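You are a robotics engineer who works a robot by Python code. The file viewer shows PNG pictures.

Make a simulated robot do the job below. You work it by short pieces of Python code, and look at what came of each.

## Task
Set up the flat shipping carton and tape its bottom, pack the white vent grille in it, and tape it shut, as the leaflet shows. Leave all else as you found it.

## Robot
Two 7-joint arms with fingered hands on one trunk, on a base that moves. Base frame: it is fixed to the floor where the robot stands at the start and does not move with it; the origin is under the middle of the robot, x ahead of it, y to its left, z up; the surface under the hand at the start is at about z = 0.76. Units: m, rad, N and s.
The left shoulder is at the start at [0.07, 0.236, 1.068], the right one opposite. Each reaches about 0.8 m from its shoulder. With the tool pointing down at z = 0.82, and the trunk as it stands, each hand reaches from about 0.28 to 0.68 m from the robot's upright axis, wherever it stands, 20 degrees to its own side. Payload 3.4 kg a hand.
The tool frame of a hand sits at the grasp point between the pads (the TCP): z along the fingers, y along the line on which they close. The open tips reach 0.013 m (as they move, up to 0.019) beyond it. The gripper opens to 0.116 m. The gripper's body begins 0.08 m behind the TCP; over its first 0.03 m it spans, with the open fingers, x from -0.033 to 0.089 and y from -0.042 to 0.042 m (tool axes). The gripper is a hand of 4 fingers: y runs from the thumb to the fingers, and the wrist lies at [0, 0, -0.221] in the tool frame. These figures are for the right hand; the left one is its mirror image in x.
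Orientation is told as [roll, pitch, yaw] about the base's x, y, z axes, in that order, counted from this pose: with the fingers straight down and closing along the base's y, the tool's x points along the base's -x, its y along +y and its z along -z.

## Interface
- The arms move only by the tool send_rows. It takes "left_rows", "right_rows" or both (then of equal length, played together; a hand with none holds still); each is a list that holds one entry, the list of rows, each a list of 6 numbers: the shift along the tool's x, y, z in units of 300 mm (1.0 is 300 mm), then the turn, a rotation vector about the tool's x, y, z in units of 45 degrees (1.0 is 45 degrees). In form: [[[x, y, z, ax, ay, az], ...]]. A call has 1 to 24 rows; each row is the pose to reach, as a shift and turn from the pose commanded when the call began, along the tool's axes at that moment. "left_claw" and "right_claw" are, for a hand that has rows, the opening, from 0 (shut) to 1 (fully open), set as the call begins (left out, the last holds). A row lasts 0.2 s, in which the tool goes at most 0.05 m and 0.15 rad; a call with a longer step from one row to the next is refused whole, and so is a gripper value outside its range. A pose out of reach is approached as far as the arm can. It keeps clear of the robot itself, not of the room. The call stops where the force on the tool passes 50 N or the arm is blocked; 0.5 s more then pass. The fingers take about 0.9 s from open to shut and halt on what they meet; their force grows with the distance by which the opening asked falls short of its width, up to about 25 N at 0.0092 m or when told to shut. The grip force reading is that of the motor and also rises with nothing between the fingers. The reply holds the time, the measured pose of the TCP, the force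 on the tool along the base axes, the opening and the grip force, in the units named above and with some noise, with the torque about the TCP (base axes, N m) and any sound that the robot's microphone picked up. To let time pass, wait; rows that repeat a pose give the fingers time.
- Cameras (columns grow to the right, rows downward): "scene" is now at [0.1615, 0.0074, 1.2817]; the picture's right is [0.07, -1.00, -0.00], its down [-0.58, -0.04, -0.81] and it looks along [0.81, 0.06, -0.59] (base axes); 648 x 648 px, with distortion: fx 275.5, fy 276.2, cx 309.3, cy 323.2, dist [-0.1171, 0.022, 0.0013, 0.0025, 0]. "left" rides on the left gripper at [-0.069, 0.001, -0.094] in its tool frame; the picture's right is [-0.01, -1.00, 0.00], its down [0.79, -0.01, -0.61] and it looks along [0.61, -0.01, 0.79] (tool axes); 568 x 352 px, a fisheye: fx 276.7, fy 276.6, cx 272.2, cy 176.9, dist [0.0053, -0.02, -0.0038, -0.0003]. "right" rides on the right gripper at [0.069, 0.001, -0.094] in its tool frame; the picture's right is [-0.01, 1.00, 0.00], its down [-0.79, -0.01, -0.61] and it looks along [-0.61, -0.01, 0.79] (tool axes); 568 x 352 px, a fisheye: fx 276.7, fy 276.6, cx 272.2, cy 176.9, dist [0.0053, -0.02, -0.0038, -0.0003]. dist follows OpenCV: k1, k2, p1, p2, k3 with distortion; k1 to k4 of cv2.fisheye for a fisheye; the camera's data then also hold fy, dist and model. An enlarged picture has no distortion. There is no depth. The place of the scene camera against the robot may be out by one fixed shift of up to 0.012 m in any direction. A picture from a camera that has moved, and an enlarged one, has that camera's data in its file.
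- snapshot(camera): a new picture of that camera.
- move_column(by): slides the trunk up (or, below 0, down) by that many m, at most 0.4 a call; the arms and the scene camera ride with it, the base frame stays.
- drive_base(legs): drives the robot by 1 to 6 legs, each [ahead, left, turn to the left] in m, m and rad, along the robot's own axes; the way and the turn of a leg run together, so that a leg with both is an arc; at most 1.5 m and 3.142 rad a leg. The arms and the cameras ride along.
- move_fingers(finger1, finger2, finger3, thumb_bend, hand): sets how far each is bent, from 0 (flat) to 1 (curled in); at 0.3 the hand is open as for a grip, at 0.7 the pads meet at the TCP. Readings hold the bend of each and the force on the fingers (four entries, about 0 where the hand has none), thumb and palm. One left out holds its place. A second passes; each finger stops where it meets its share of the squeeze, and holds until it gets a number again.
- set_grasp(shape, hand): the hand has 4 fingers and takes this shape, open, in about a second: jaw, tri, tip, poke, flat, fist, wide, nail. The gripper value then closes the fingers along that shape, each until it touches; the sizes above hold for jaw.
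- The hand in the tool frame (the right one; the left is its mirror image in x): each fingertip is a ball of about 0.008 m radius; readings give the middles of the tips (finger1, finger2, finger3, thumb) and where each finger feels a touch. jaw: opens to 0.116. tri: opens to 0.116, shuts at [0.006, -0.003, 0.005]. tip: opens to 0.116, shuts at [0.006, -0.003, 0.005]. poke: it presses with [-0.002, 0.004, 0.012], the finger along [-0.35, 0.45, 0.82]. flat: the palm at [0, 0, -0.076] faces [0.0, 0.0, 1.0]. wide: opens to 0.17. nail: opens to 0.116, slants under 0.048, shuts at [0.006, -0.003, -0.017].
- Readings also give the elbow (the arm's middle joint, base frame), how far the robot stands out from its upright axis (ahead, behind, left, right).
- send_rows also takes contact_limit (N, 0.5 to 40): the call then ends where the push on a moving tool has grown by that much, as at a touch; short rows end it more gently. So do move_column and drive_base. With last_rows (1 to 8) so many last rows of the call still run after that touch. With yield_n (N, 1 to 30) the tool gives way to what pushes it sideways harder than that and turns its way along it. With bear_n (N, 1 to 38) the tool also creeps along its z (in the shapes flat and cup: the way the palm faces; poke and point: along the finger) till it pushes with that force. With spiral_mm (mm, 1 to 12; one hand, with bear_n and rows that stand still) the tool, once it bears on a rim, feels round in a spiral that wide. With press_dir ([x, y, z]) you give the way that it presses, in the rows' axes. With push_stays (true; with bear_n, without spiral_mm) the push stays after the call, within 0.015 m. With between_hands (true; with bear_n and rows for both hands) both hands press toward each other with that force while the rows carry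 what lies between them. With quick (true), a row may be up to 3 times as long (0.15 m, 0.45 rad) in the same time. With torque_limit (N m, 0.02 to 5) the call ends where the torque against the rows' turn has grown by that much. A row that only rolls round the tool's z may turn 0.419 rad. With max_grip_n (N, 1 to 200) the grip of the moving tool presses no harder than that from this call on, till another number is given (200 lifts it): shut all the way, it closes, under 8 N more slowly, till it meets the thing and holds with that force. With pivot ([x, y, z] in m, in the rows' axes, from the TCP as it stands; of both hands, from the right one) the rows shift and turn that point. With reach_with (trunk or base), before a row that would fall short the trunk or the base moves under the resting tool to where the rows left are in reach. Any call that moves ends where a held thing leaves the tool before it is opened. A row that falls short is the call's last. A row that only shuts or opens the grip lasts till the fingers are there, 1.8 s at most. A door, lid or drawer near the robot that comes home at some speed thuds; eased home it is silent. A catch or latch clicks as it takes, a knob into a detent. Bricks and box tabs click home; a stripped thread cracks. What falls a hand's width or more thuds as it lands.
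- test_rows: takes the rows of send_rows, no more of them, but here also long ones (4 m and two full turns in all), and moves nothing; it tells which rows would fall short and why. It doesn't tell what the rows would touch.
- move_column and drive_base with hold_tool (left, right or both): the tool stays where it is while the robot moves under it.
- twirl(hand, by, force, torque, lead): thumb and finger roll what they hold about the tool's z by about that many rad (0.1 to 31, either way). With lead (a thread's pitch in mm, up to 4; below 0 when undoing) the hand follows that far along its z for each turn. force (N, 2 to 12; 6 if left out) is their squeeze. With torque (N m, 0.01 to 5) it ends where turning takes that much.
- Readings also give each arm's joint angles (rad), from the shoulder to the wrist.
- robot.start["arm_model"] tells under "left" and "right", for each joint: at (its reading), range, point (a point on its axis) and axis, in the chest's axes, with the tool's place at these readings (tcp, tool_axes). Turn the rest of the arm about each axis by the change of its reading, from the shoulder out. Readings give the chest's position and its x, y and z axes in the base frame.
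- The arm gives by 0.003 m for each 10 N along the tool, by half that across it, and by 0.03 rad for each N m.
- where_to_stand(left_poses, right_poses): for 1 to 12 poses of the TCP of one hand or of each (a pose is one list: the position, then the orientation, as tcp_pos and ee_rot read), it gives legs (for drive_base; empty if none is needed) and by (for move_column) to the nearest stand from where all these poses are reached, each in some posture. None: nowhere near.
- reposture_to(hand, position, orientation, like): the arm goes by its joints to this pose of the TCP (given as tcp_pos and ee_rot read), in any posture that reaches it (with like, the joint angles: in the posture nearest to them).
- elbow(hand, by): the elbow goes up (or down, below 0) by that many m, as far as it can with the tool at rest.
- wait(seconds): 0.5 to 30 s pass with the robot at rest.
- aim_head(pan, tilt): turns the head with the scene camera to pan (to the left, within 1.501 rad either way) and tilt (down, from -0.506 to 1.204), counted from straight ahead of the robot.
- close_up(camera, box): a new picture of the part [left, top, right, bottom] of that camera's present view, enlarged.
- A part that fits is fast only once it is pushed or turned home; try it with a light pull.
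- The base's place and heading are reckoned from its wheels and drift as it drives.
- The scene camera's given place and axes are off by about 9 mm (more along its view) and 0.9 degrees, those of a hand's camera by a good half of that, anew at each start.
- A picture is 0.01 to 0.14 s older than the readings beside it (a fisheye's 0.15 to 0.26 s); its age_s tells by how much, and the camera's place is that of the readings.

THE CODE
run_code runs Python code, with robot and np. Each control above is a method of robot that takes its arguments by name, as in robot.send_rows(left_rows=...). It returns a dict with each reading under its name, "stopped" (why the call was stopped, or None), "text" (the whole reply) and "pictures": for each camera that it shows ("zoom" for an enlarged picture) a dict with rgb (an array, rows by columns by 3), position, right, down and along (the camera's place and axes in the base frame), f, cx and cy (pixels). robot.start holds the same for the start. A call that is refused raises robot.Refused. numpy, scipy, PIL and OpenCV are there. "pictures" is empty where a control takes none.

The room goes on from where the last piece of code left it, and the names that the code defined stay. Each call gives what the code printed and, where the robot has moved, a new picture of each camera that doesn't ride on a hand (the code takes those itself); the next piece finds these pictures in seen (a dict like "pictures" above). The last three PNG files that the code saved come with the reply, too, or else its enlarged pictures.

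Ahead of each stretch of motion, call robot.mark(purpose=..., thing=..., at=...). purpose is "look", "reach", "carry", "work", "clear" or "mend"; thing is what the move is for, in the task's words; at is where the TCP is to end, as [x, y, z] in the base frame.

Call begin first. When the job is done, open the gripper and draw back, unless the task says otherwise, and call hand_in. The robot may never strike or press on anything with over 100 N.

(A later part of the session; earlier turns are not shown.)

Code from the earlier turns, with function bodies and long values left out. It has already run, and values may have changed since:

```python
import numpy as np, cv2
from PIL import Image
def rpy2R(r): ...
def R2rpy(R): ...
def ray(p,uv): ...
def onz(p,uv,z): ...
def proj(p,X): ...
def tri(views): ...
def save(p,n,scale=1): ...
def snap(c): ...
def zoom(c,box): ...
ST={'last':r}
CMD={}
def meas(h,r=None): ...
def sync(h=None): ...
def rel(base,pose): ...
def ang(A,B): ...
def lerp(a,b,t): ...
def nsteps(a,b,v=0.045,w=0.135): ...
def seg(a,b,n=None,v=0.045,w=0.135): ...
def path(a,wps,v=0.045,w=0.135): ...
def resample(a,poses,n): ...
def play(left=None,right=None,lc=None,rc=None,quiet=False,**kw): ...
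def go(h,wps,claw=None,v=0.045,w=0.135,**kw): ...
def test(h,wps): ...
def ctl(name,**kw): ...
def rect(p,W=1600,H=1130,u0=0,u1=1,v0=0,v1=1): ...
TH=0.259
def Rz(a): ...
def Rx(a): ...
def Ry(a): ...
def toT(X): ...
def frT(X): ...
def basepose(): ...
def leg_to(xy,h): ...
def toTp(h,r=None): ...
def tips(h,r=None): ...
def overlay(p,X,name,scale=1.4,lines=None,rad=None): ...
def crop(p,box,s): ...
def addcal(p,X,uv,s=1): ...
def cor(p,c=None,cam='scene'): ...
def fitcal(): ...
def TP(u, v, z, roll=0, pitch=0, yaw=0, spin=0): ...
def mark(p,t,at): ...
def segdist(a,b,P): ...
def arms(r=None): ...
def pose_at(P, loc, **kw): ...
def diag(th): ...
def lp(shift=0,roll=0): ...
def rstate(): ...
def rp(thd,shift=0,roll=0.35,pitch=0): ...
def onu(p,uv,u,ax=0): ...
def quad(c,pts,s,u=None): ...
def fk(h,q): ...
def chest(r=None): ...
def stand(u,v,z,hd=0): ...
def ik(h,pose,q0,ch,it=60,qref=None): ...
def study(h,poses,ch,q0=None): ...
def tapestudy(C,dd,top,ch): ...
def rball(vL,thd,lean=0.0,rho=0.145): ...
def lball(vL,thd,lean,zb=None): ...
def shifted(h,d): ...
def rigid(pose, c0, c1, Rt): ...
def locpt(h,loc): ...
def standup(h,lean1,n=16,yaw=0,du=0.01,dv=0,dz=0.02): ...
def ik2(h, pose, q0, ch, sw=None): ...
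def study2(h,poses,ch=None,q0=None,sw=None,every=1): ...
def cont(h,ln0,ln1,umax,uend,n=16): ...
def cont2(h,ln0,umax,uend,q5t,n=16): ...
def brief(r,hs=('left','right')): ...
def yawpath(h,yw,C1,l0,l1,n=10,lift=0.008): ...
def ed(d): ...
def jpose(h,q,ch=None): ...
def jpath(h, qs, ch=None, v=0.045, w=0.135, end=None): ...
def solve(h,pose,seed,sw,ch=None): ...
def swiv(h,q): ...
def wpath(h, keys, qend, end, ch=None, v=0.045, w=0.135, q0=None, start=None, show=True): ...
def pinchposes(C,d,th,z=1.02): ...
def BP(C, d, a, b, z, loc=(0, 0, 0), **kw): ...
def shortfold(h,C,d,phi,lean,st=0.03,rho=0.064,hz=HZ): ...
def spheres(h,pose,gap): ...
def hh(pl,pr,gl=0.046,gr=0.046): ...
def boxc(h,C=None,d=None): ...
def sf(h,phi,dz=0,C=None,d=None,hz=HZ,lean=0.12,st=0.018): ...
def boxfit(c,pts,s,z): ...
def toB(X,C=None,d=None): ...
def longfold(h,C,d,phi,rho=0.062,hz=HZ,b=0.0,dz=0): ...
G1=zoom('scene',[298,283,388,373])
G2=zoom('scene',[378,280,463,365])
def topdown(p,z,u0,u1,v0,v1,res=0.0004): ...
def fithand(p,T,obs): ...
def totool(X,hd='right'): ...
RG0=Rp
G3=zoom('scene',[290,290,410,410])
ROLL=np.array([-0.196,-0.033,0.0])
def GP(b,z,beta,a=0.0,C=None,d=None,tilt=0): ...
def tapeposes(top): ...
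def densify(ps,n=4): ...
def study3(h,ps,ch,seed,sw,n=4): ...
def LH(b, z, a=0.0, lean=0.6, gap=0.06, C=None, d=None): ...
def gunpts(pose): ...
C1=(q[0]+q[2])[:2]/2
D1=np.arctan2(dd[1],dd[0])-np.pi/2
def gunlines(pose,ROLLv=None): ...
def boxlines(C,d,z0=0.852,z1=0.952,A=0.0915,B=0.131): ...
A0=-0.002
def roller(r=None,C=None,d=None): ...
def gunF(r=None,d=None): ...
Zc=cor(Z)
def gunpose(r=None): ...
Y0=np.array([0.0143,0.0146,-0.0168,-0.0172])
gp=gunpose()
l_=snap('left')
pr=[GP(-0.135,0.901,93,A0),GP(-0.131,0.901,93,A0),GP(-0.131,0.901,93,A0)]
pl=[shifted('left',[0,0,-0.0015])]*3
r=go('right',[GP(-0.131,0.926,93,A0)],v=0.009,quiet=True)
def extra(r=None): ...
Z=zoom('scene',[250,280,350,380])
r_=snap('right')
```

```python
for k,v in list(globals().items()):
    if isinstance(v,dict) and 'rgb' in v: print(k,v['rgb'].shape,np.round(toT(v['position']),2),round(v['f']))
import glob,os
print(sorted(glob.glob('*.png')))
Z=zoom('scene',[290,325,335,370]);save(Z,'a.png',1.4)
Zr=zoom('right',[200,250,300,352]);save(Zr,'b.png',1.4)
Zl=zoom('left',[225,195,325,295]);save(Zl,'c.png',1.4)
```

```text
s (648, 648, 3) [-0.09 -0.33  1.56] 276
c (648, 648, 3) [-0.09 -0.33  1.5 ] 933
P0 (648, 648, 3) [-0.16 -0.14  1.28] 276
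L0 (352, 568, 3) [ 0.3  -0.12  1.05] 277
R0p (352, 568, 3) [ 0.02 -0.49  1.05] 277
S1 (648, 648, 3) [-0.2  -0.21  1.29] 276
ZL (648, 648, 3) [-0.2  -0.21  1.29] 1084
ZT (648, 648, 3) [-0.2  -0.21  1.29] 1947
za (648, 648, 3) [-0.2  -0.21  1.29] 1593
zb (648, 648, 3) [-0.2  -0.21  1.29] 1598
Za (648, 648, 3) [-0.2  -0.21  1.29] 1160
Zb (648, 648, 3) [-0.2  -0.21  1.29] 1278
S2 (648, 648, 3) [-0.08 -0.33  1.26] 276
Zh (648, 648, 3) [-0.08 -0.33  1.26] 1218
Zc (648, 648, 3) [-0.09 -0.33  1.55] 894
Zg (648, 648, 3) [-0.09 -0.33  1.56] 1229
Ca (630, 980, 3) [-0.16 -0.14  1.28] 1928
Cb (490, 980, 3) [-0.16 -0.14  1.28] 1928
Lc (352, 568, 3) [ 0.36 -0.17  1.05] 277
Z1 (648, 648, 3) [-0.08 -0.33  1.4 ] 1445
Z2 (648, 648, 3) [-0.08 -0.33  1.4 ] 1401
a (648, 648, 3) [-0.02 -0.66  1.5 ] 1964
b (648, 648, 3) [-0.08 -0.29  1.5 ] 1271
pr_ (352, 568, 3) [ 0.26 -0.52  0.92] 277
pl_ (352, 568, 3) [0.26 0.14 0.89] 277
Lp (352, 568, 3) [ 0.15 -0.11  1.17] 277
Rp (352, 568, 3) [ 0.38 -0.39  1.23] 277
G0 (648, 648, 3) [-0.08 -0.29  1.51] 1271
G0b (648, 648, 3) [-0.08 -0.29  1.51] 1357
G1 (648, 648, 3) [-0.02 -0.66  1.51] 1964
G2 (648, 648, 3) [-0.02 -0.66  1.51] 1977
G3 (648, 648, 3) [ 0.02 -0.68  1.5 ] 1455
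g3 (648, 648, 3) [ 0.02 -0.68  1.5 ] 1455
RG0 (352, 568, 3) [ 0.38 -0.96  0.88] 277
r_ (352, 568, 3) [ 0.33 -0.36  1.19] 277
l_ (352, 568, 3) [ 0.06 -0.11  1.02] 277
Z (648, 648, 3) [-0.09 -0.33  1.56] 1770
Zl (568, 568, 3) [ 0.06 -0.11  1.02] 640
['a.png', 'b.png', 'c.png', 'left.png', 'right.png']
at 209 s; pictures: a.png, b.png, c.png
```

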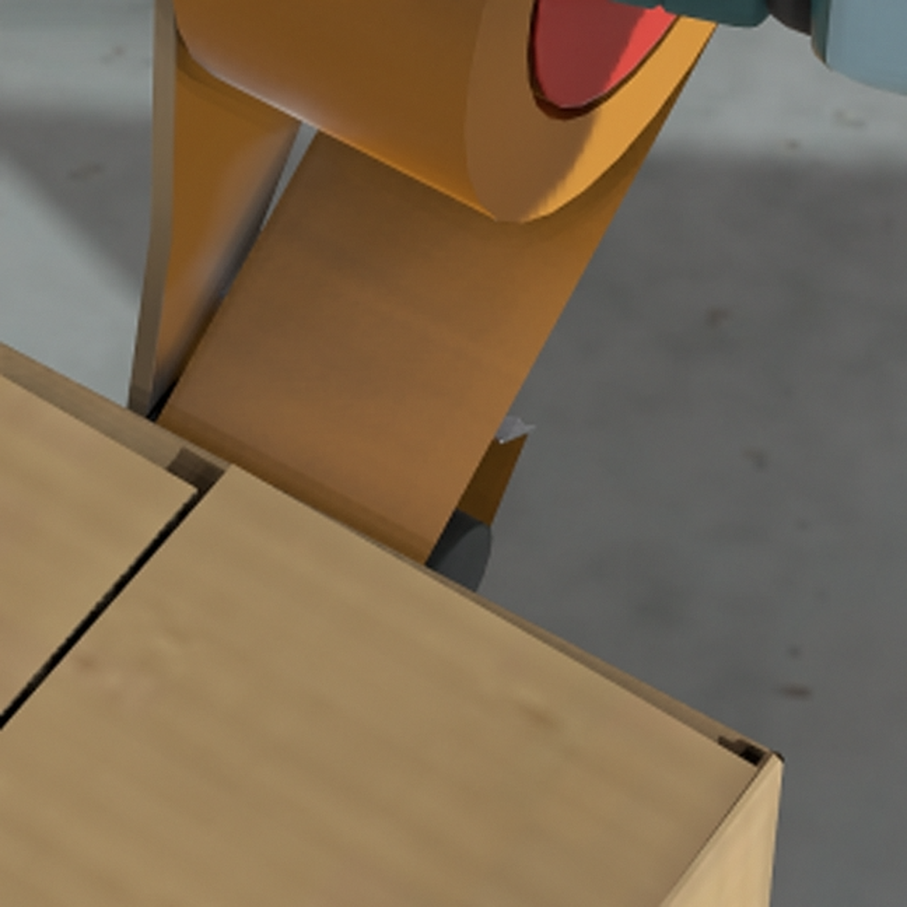

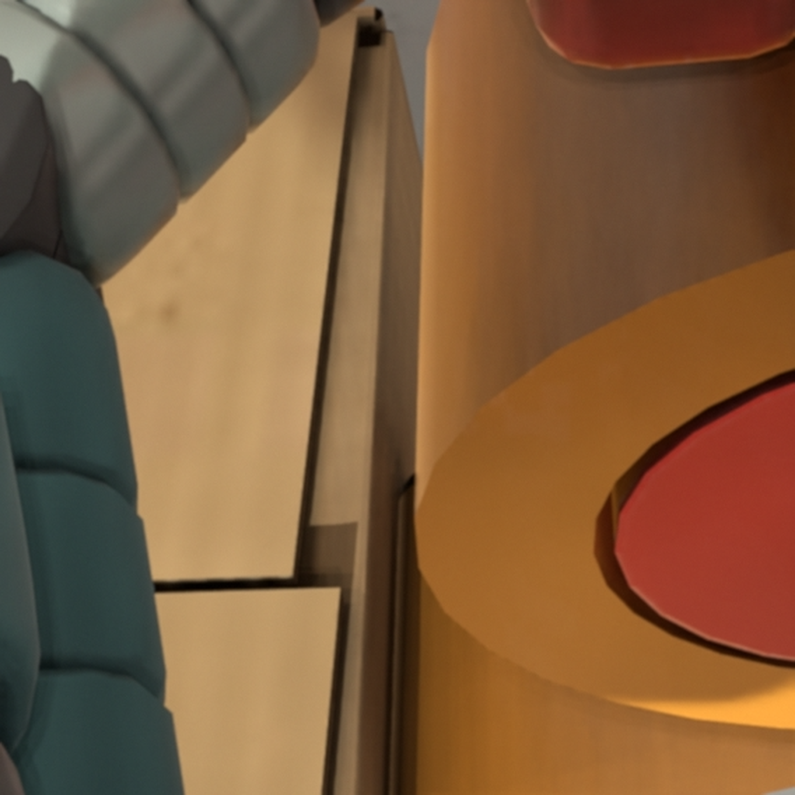

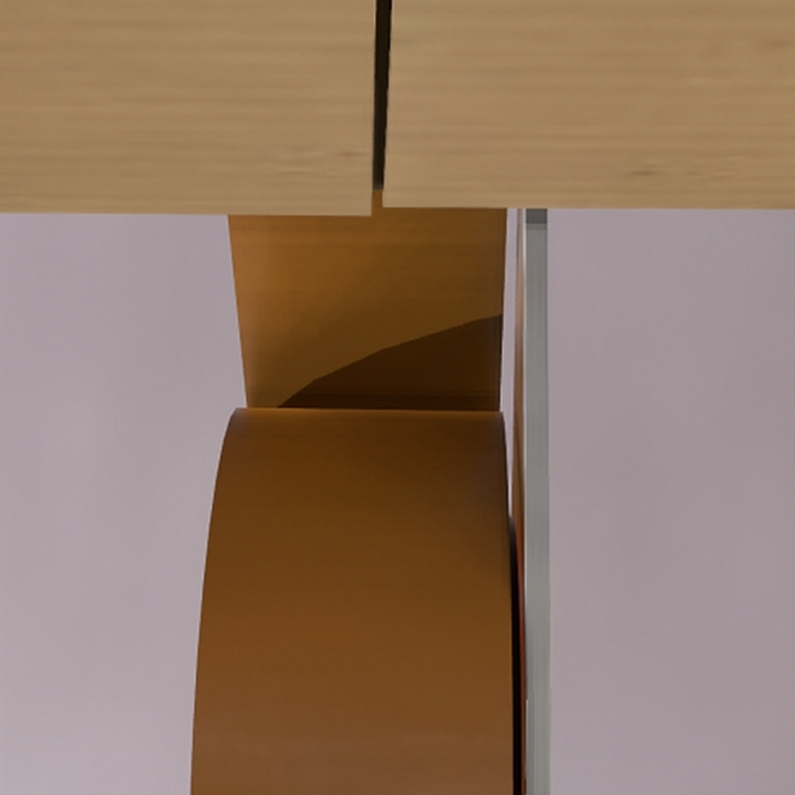

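```python
save(G2,'a.png',1.5);save(G3,'b.png',1.5);save(RG0,'c.png',1.6)
```

```text
at 209 s; pictures: a.png, b.png, c.png
```

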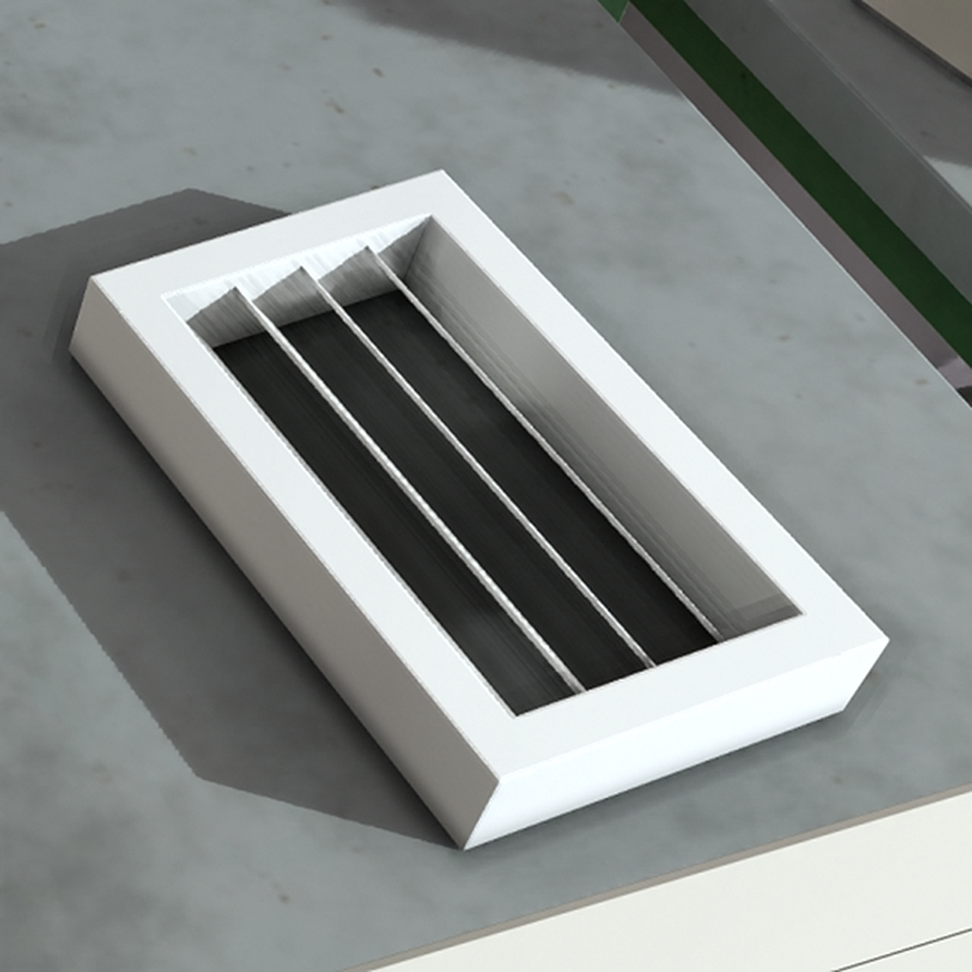

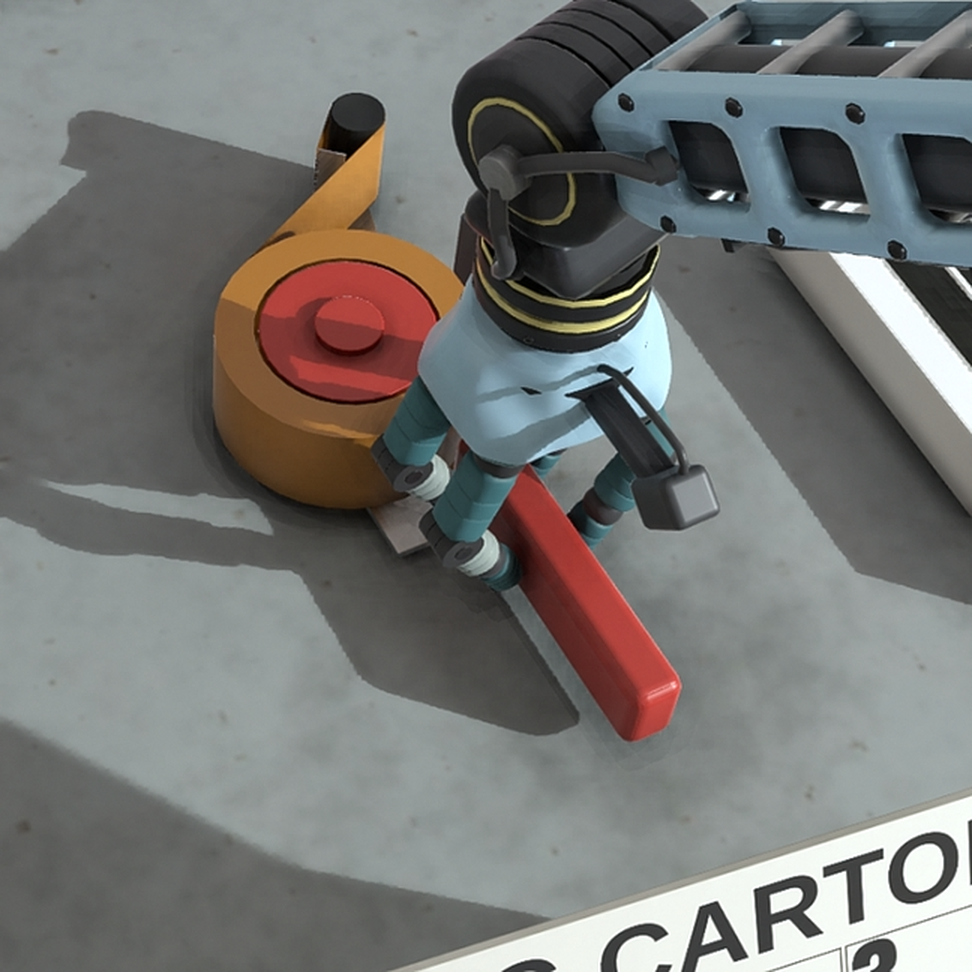

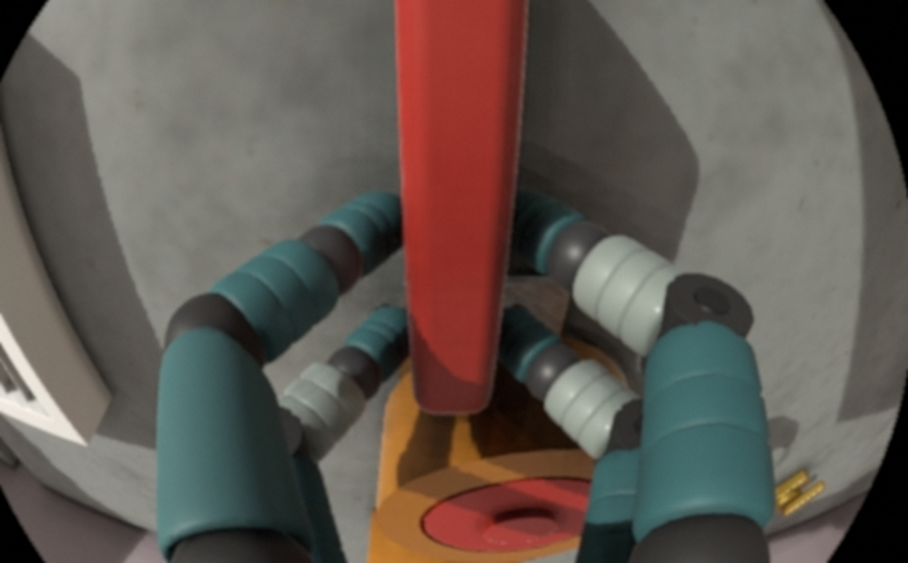

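```python
save(G1,'a.png',1.5)
im=topdown(G1,0.815,0.33,0.70,-1.08,-0.82);Image.fromarray(im).save('b.png')
im=topdown(G1,0.763,0.33,0.70,-1.08,-0.82);Image.fromarray(im).save('c.png')
```

```text
at 209 s; pictures: a.png, b.png, c.png
```

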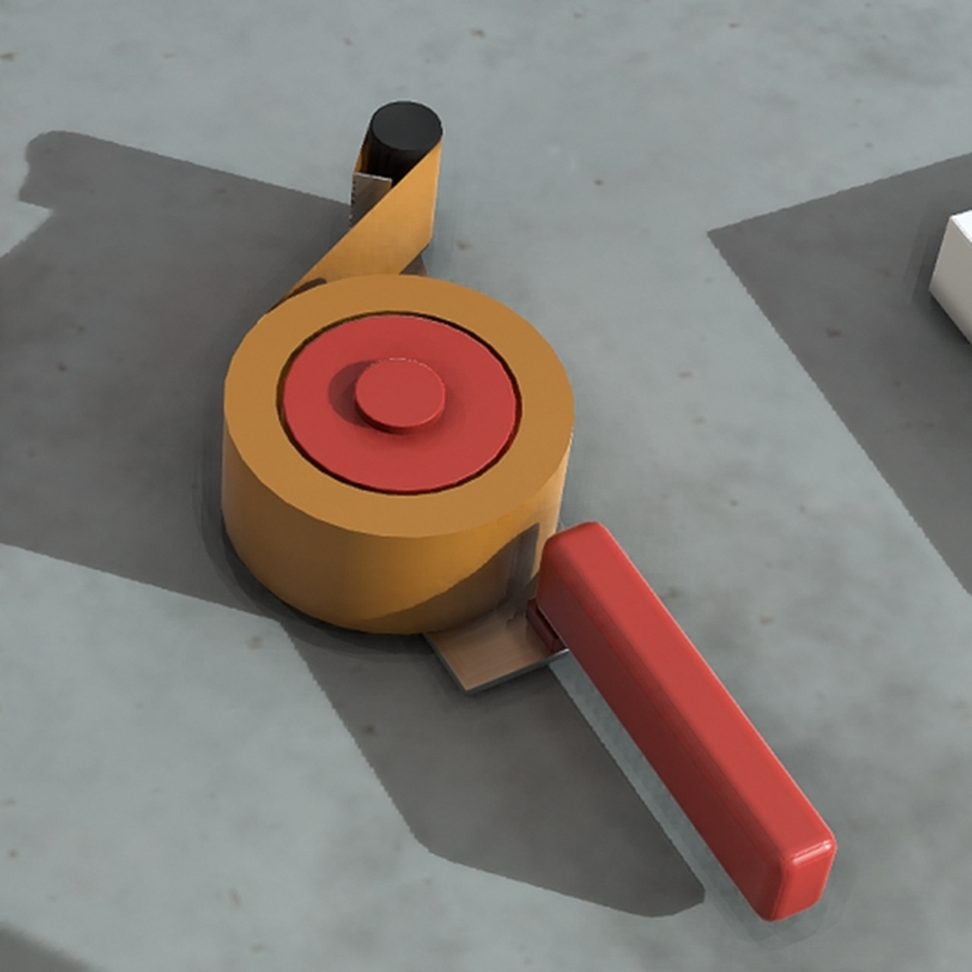

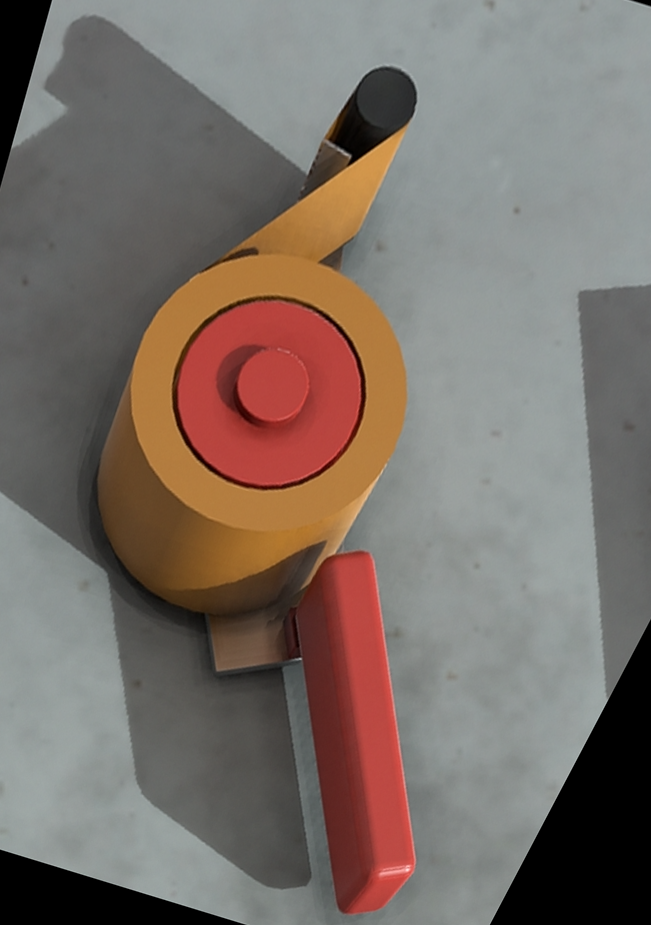

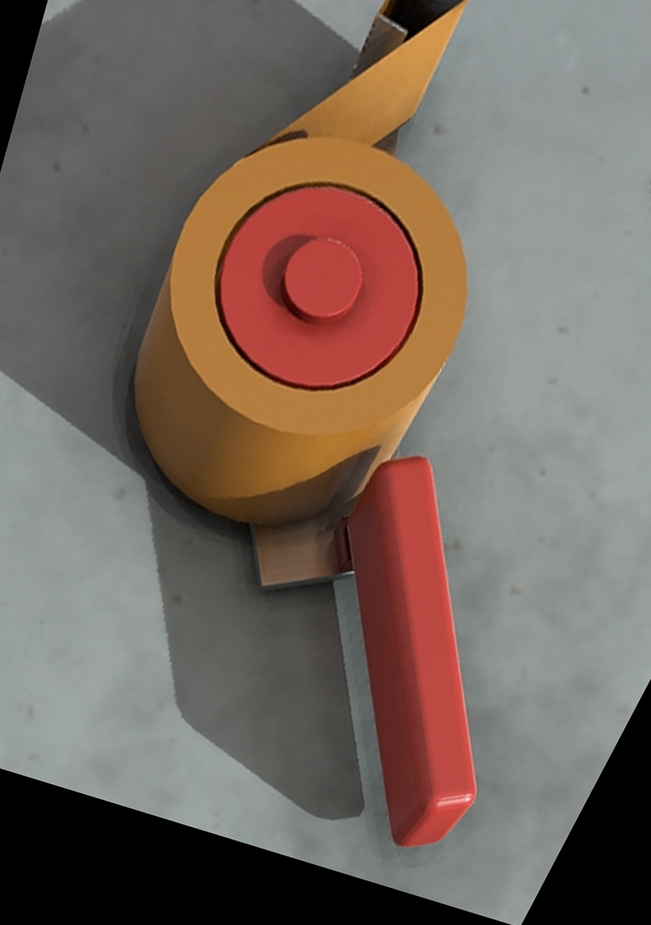

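```python
study2('right',[GP(-0.120,0.902,104,A0)])
mark('work','tape the carton bottom with the tape gun',GP(-0.120,0.902,104,A0)[0])
pr=path(CMD['right'],[GP(-0.131,0.902,104,A0)],v=0.02)+seg(GP(-0.131,0.902,104,A0),GP(-0.120,0.902,104,A0),2)
pr+=[pr[-1]]*2
pl=seg(CMD['left'],shifted('left',[0,0,-0.003]),2);pl+=[pl[-1]]*(len(pr)-2)
r=play(left=pl,right=pr,quiet=True);gunF();print(r['stopped']);extra()
gp=gunpose();print(toB(toT(gp[0]+gp[1]@ROLL)))
Z=zoom('scene',[285,305,355,375]);save(Z,'a.png',1.4)
r_=snap('right');save(r_,'b.png',1.6)
```

```text
r 0 tcp [ 0.392 -0.292  1.084] err 0.000 sw 1.40 q [ 0.97  0.33 -1.49  0.95  0.4   0.56  2.5 ] el [ 0.06 -0.64  1.22] wr [ 0.28 -0.49  1.08] dL 0.168
  roller [-0.0051 -0.1218  0.9007] F(e,t,z) [ 0.4 -4.9 -0.2] T(e,t,z) [-0.86 -0.04 -0.03] | left F [ 0.4  0.1 13.9] ff [19.4, 30.6, 20.2, 0.0, 24.7] tips y [ 0.0143  0.019  -0.013  -0.0168]
None
  | left_mean force: [-0.26, 0.21, 14.15]
  | right_mean force: [4.86, -1.04, -3.57]
[[-0.0052 -0.143   0.8931]]
at 211 s; pictures: scene, a.png, b.png
```

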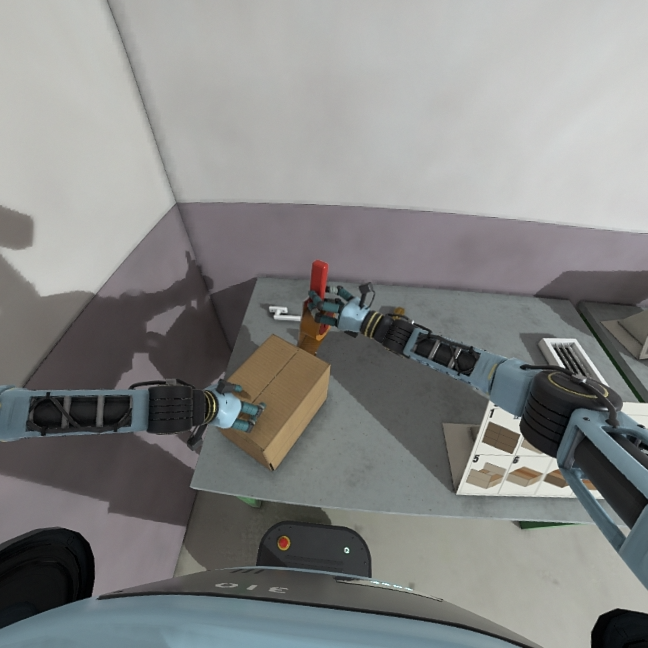

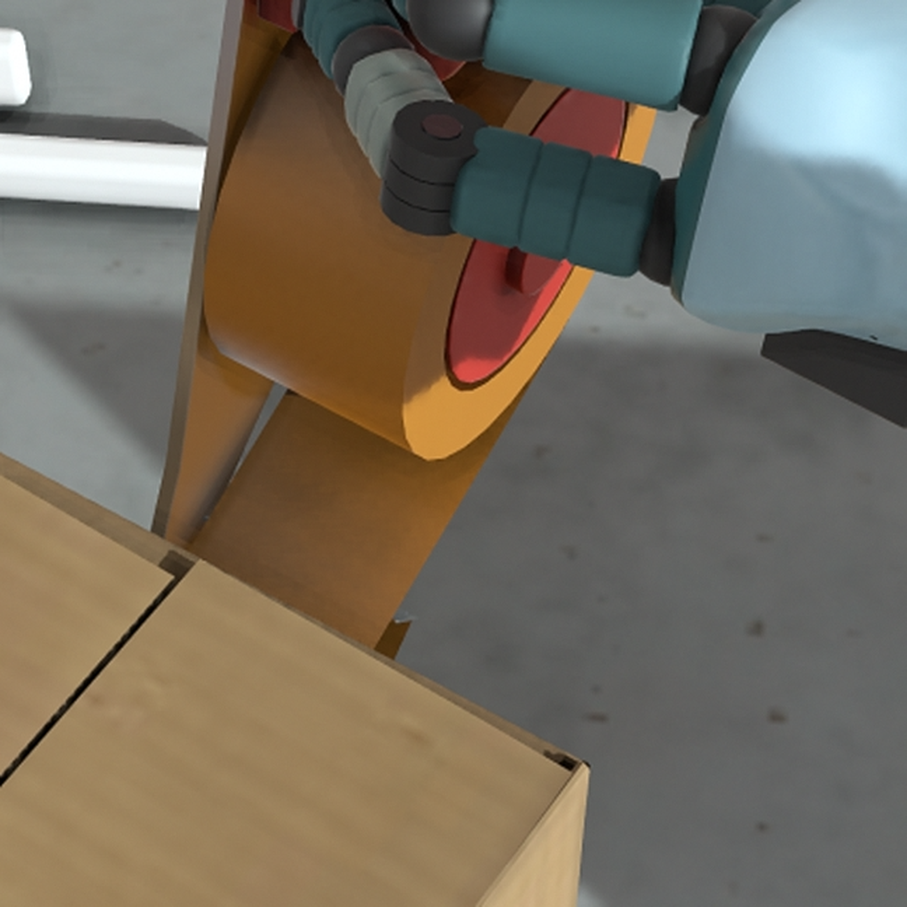

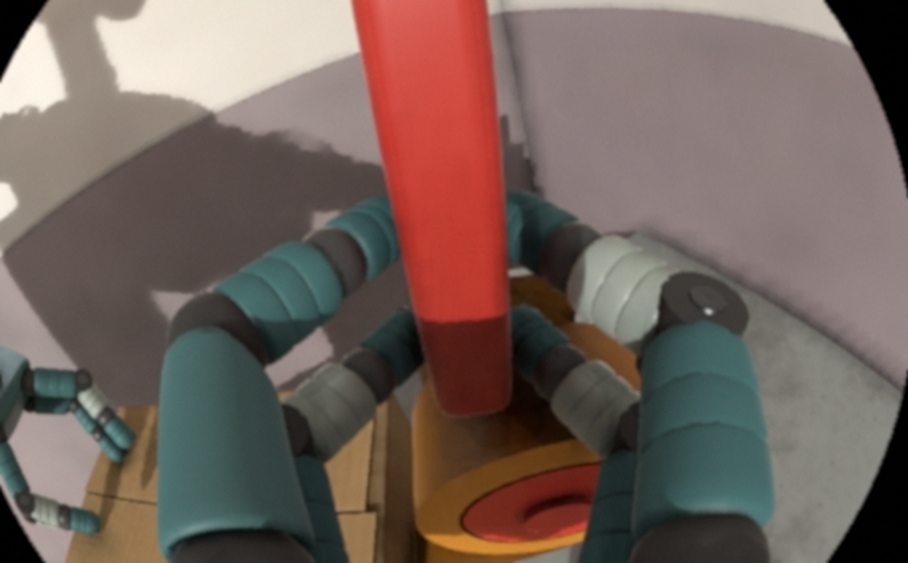

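```python
Zr=zoom('right',[215,282,285,352]);save(Zr,'a.png',1.6)
Zrc=cor(Zr,cam='right')
e,t=ed(D1);Pb=lambda a,b,z: frT(np.array([C1[0],C1[1],0])+a*e+b*t+[0,0,z])
overlay(Zrc,[Pb(0.025,-0.131,z) for z in (0.95,0.926,0.9,0.87)],'b.png',1.6,lines=boxlines(C1,D1)[3:6]+gunlines(gunpose()))
```

```text
at 211 s; pictures: a.png, b.png
```

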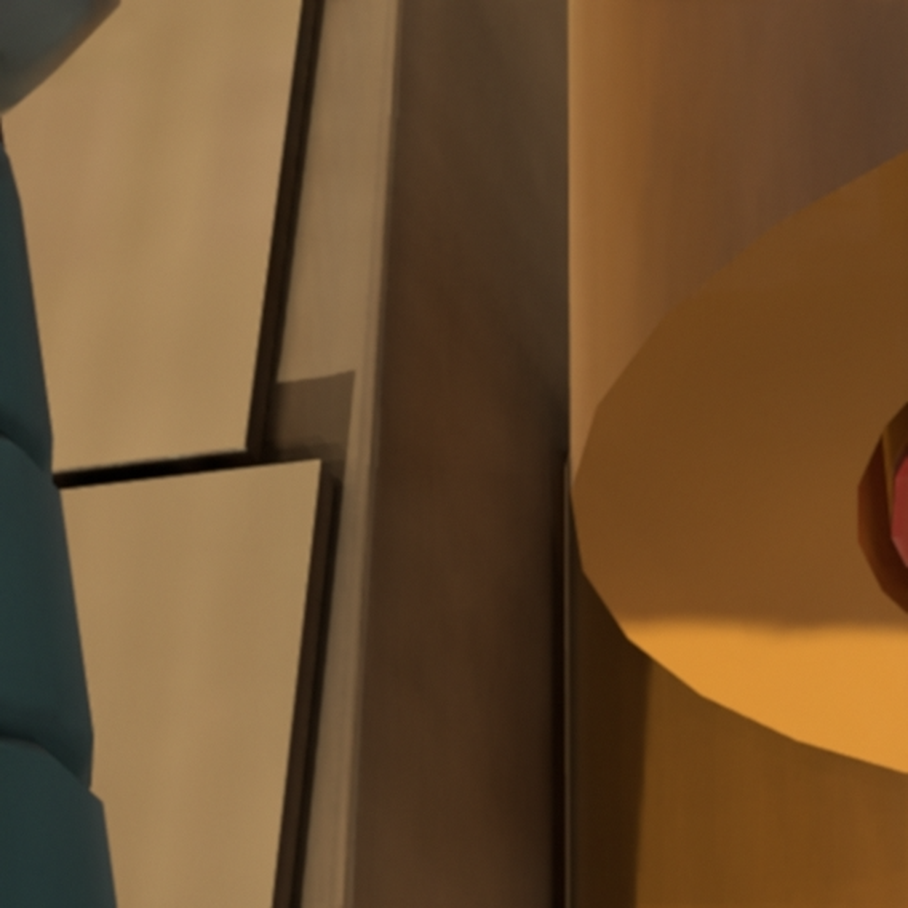

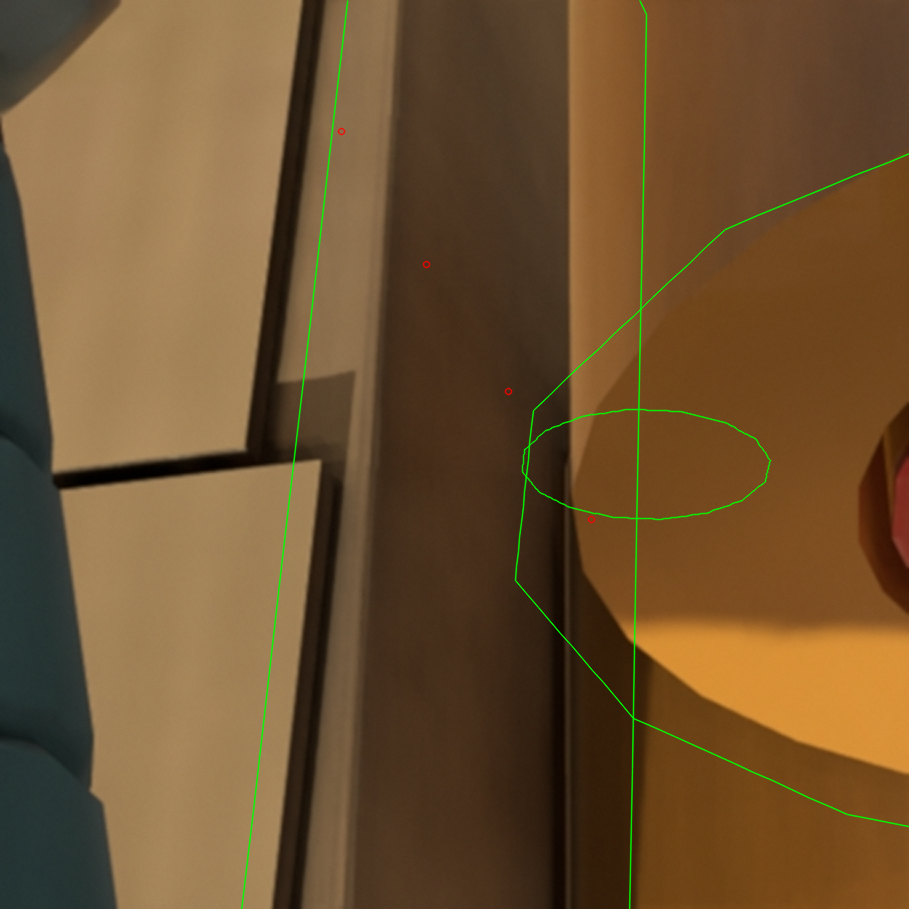

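```python
mark('work','tape the carton bottom with the tape gun',GP(-0.120,0.945,102,A0)[0])
pr=path(CMD['right'],[GP(-0.120,0.945,102,A0)],v=0.009);pr+=[pr[-1]]*2
r=play(right=pr,quiet=True);gunF();print(r['stopped']);extra()
gp=gunpose();print(toB(toT(gp[0]+gp[1]@ROLL)))
Z=zoom('scene',[285,305,355,375]);save(Z,'a.png',1.4)
Zr=zoom('right',[215,282,285,352]);save(Zr,'b.png',1.6)
```

```text
roller [-0.0029 -0.1231  0.9438] F(e,t,z) [ 0.1 -4.3 -2. ] T(e,t,z) [-0.75 -0.04 -0.04] | left F [ 0.8  0.6 14.1] ff [19.9, 29.5, 20.3, 0.0, 24.6] tips y [ 0.0143  0.019  -0.013  -0.0168]
None
  | left_mean force: [-0.55, 0.43, 13.94]
  | right_mean force: [3.99, -0.79, -4.62]
[[-0.0029 -0.1445  0.9369]]
at 213 s; pictures: scene, a.png, b.png
```

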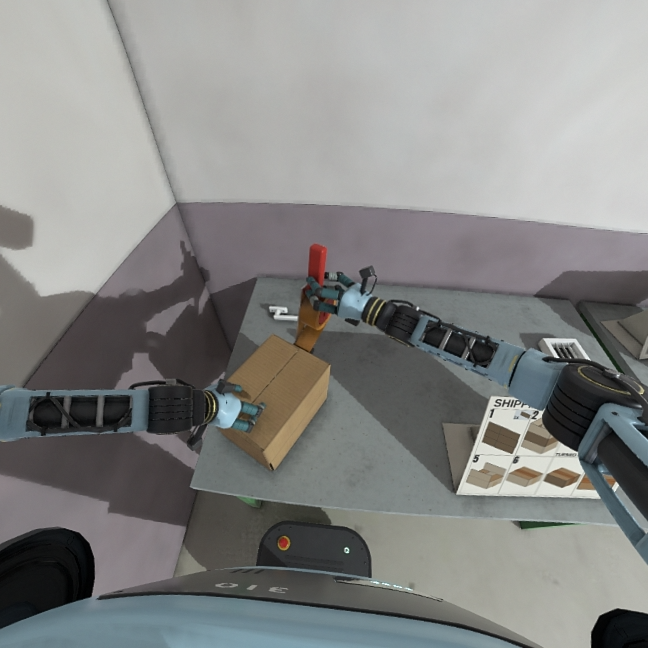

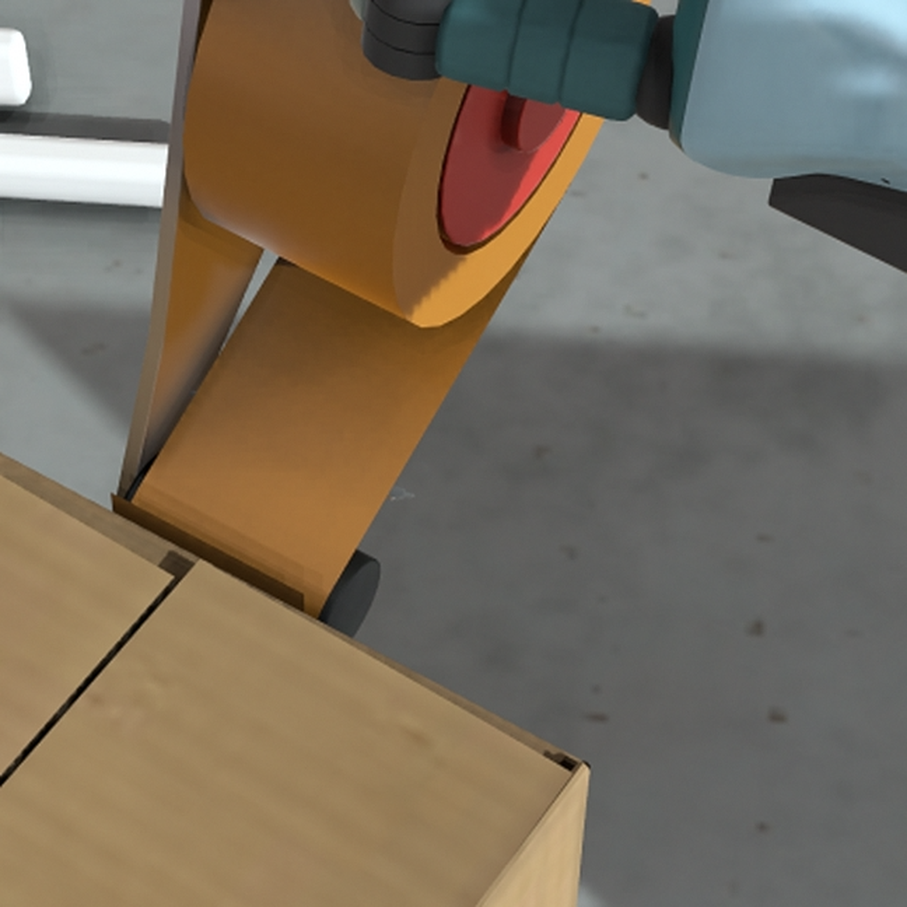

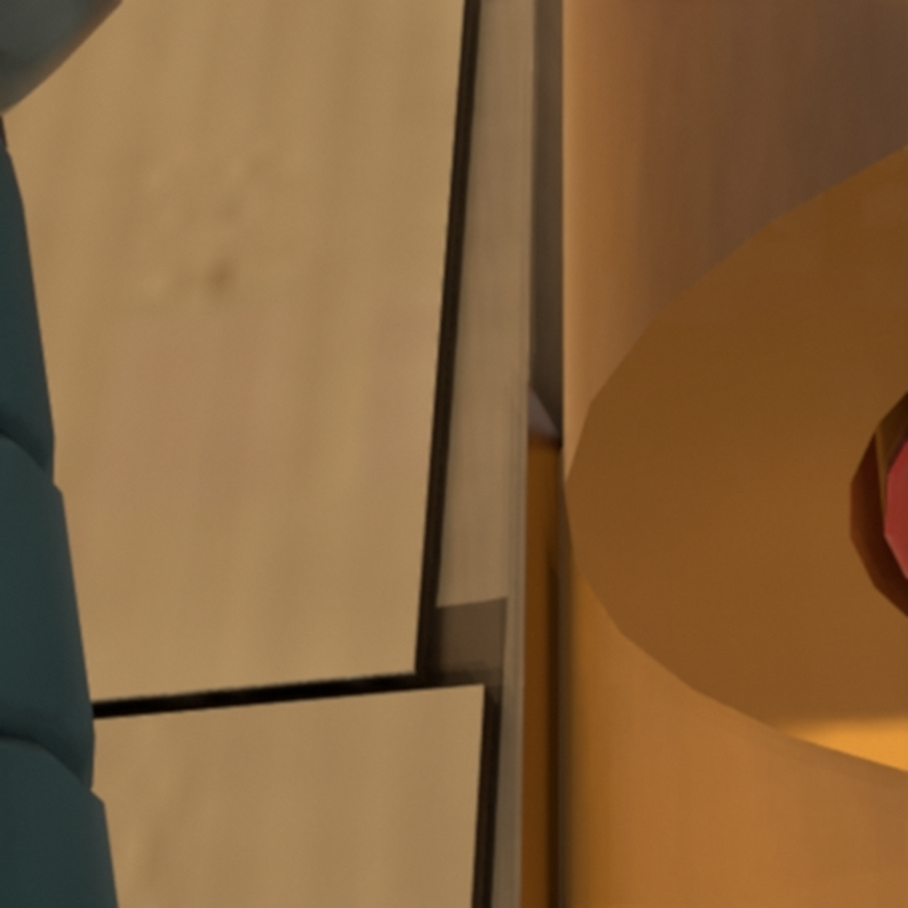

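```python
mark('work','tape the carton bottom with the tape gun',GP(-0.105,0.965,79,A0)[0])
pr=[GP(-0.120,0.952,101,A0),GP(-0.121,0.958,99,A0),GP(-0.1225,0.962,96,A0),GP(-0.123,0.9645,92,A0),GP(-0.121,0.9655,88,A0),GP(-0.115,0.9655,84,A0),GP(-0.105,0.965,79,A0)]
pr+=[pr[-1]]
r=play(right=pr,quiet=True);gunF();print(r['stopped']);extra()
gp=gunpose();print(toB(toT(gp[0]+gp[1]@ROLL)))
Z=zoom('scene',[265,305,345,385]);save(Z,'a.png',1.4)
r_=snap('right');save(r_,'b.png',1.6)
Zl=zoom('left',[200,150,350,300]);save(Zl,'c.png',1.4)
```

```text
roller [-0.0032 -0.1026  0.9665] F(e,t,z) [ 1.2  0.1 -0.8] T(e,t,z) [0.14 0.01 0.04] | left F [ 0.   0.7 13.6] ff [22.8, 23.7, 26.8, 0.1, 20.7] tips y [ 0.0143  0.015  -0.0162 -0.0167]
None
[[-0.0032 -0.1043  0.9666]]
at 215 s; pictures: scene, a.png, b.png, c.png
```

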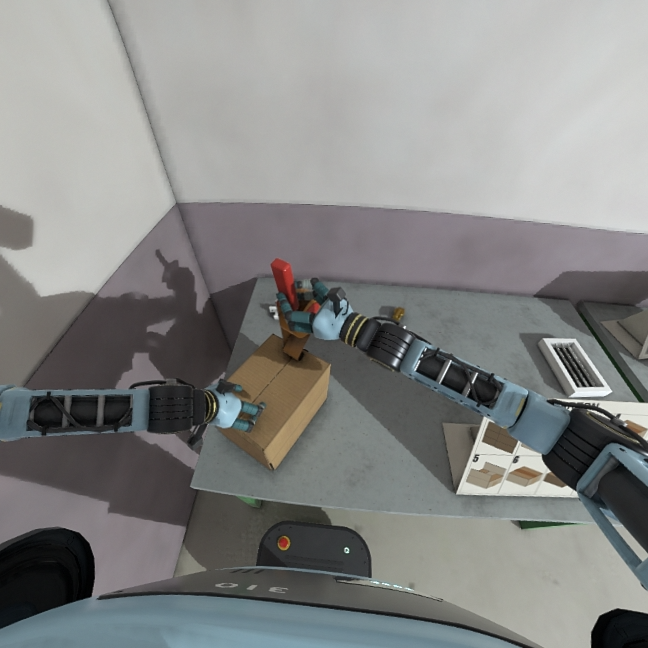

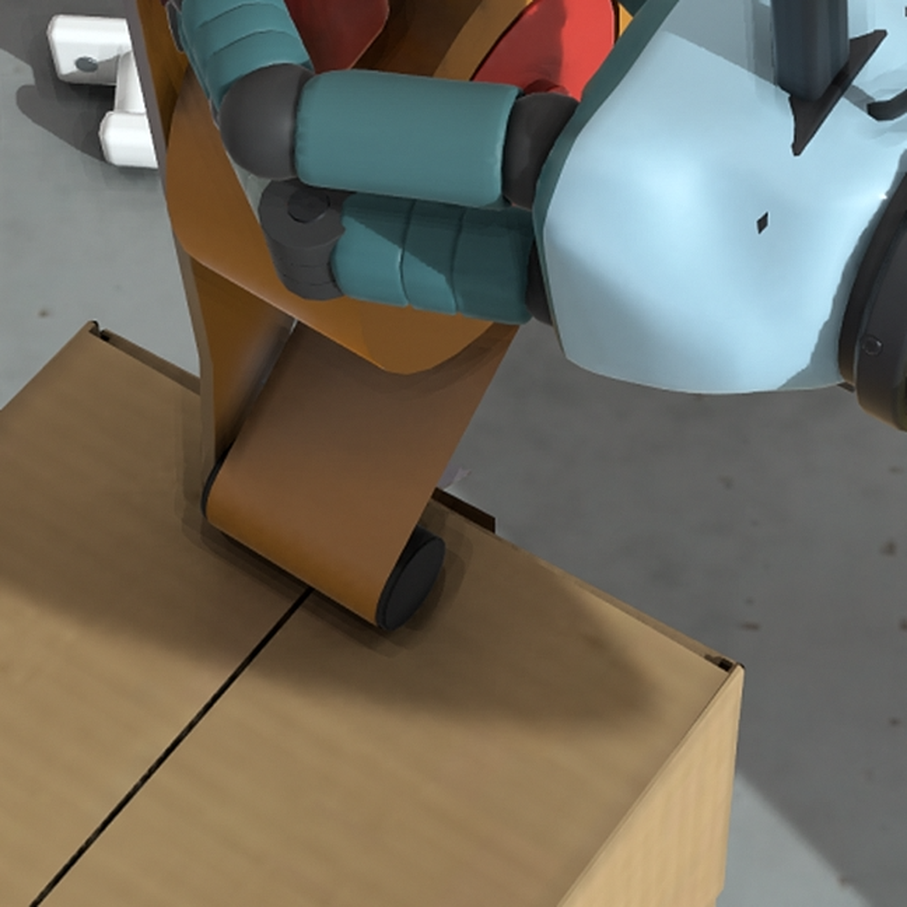

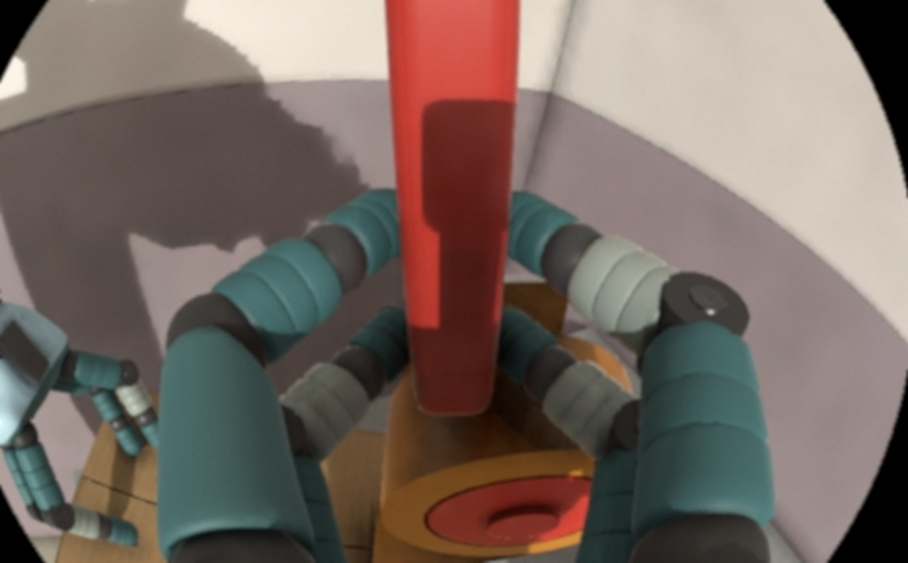

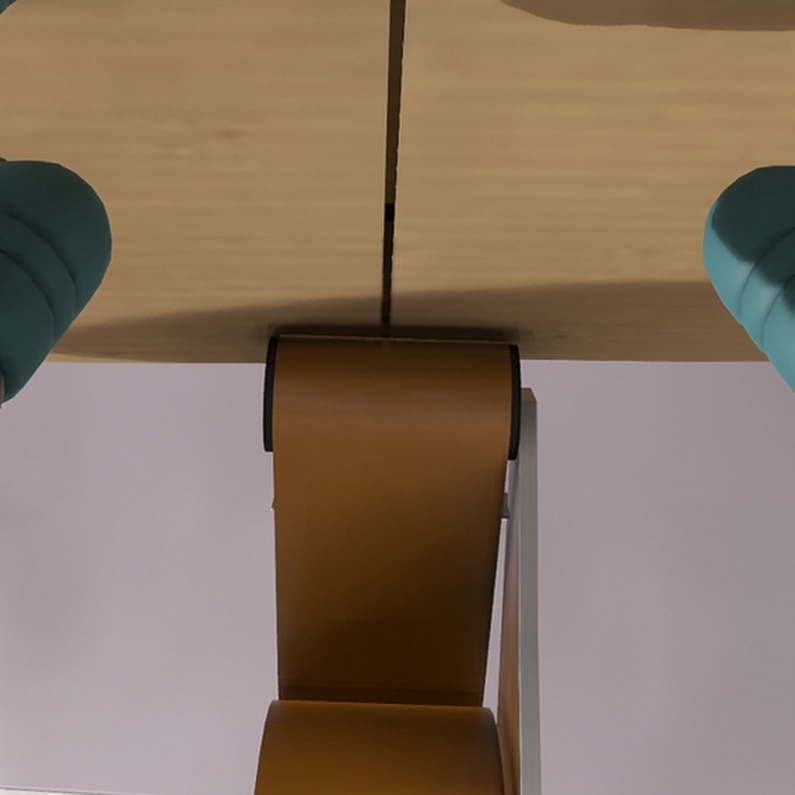

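```python
Z=zoom('scene',[290,338,318,366]);save(Z,'a.png',1.4)
Zr=zoom('right',[310,290,420,352]);save(Zr,'b.png',1.4)
print(ST['last']['text'])
```

```text
clock: 215.1
left_tcp_pos: [0.4644, 0.0727, 0.976]
left_ee_rot: [0.003, 0.549, 2.896]
left_contact_force: [-0.7, 0.2, 13.6]
left_ft_torque: [-0.03, 0.19, 0.02]
left_finger_gap: 0.0541
left_grip_force: 0.7
left_shape: jaw
left_bend: [0.53, 0.51, 0.51, 0.5]
left_finger forces: [7.8, 0.1, 0.1, 0.0, 5.7, 0.1]
left_fingertips: [[-0.0187, 0.0332, 0.004], [0.0186, 0.0363, 0.0034], [0.0191, -0.0356, 0.0044], [-0.0187, -0.0353, 0.0044]]
left_touch: [[-0.023, 0.0353, 0.0129], -, -, [-0.0225, -0.0376, 0.0131]]
left_joint angles: [0.998, 1.232, -1.759, 2.271, 0.431, -0.787, -0.611]
left_elbow: [0.1678, 0.3061, 1.3018]
right_tcp_pos: [0.6349, 0.0277, 1.1653]
right_ee_rot: [1.564, 1.396, -0.252]
right_contact_force: [0.2, 1.2, -4.2]
right_ft_torque: [0.03, 0.14, 0.04]
right_finger_gap: 0.0212
right_grip_force: 24.8
right_shape: jaw
right_bend: [0.66, 0.66, 0.65, 0.62]
right_finger forces: [22.8, 23.7, 26.8, 0.1, 20.7, 0.0]
right_fingertips: [[0.0187, 0.0143, 0.0038], [-0.019, 0.015, 0.0029], [-0.0195, -0.0162, 0.0038], [0.0198, -0.0167, 0.0027]]
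right_touch: [[0.0182, 0.0101, 0.0038], [-0.0191, 0.0097, 0.0025], [-0.0193, -0.012, 0.0035], [0.0199, -0.0122, 0.0031]]
right_joint angles: [0.803, 0.517, -1.248, 1.641, 0.433, 0.061, 1.876]
right_elbow: [0.4737, -0.4741, 1.2001]
right joints allow a turn about the tool's z of: [1.92, -6.283]
trunk travel left (down, up): [-0.875, 0.065]
robot x, y, heading: [0.137, -0.2061, 0.267]
stands out: [0.579, 0.263, 0.55, 0.419]
chest position: [0.1377, -0.2049, 1.3672]
chest axes: [[0.9647, 0.2632, -0.0017], [-0.2632, 0.9647, -0.0001], [0.0017, 0.0006, 1.0]]
head pan, tilt: [0.099, 0.85]
stops so far: 2, the hardest at 62 N
at 215 s; pictures: a.png, b.png
```

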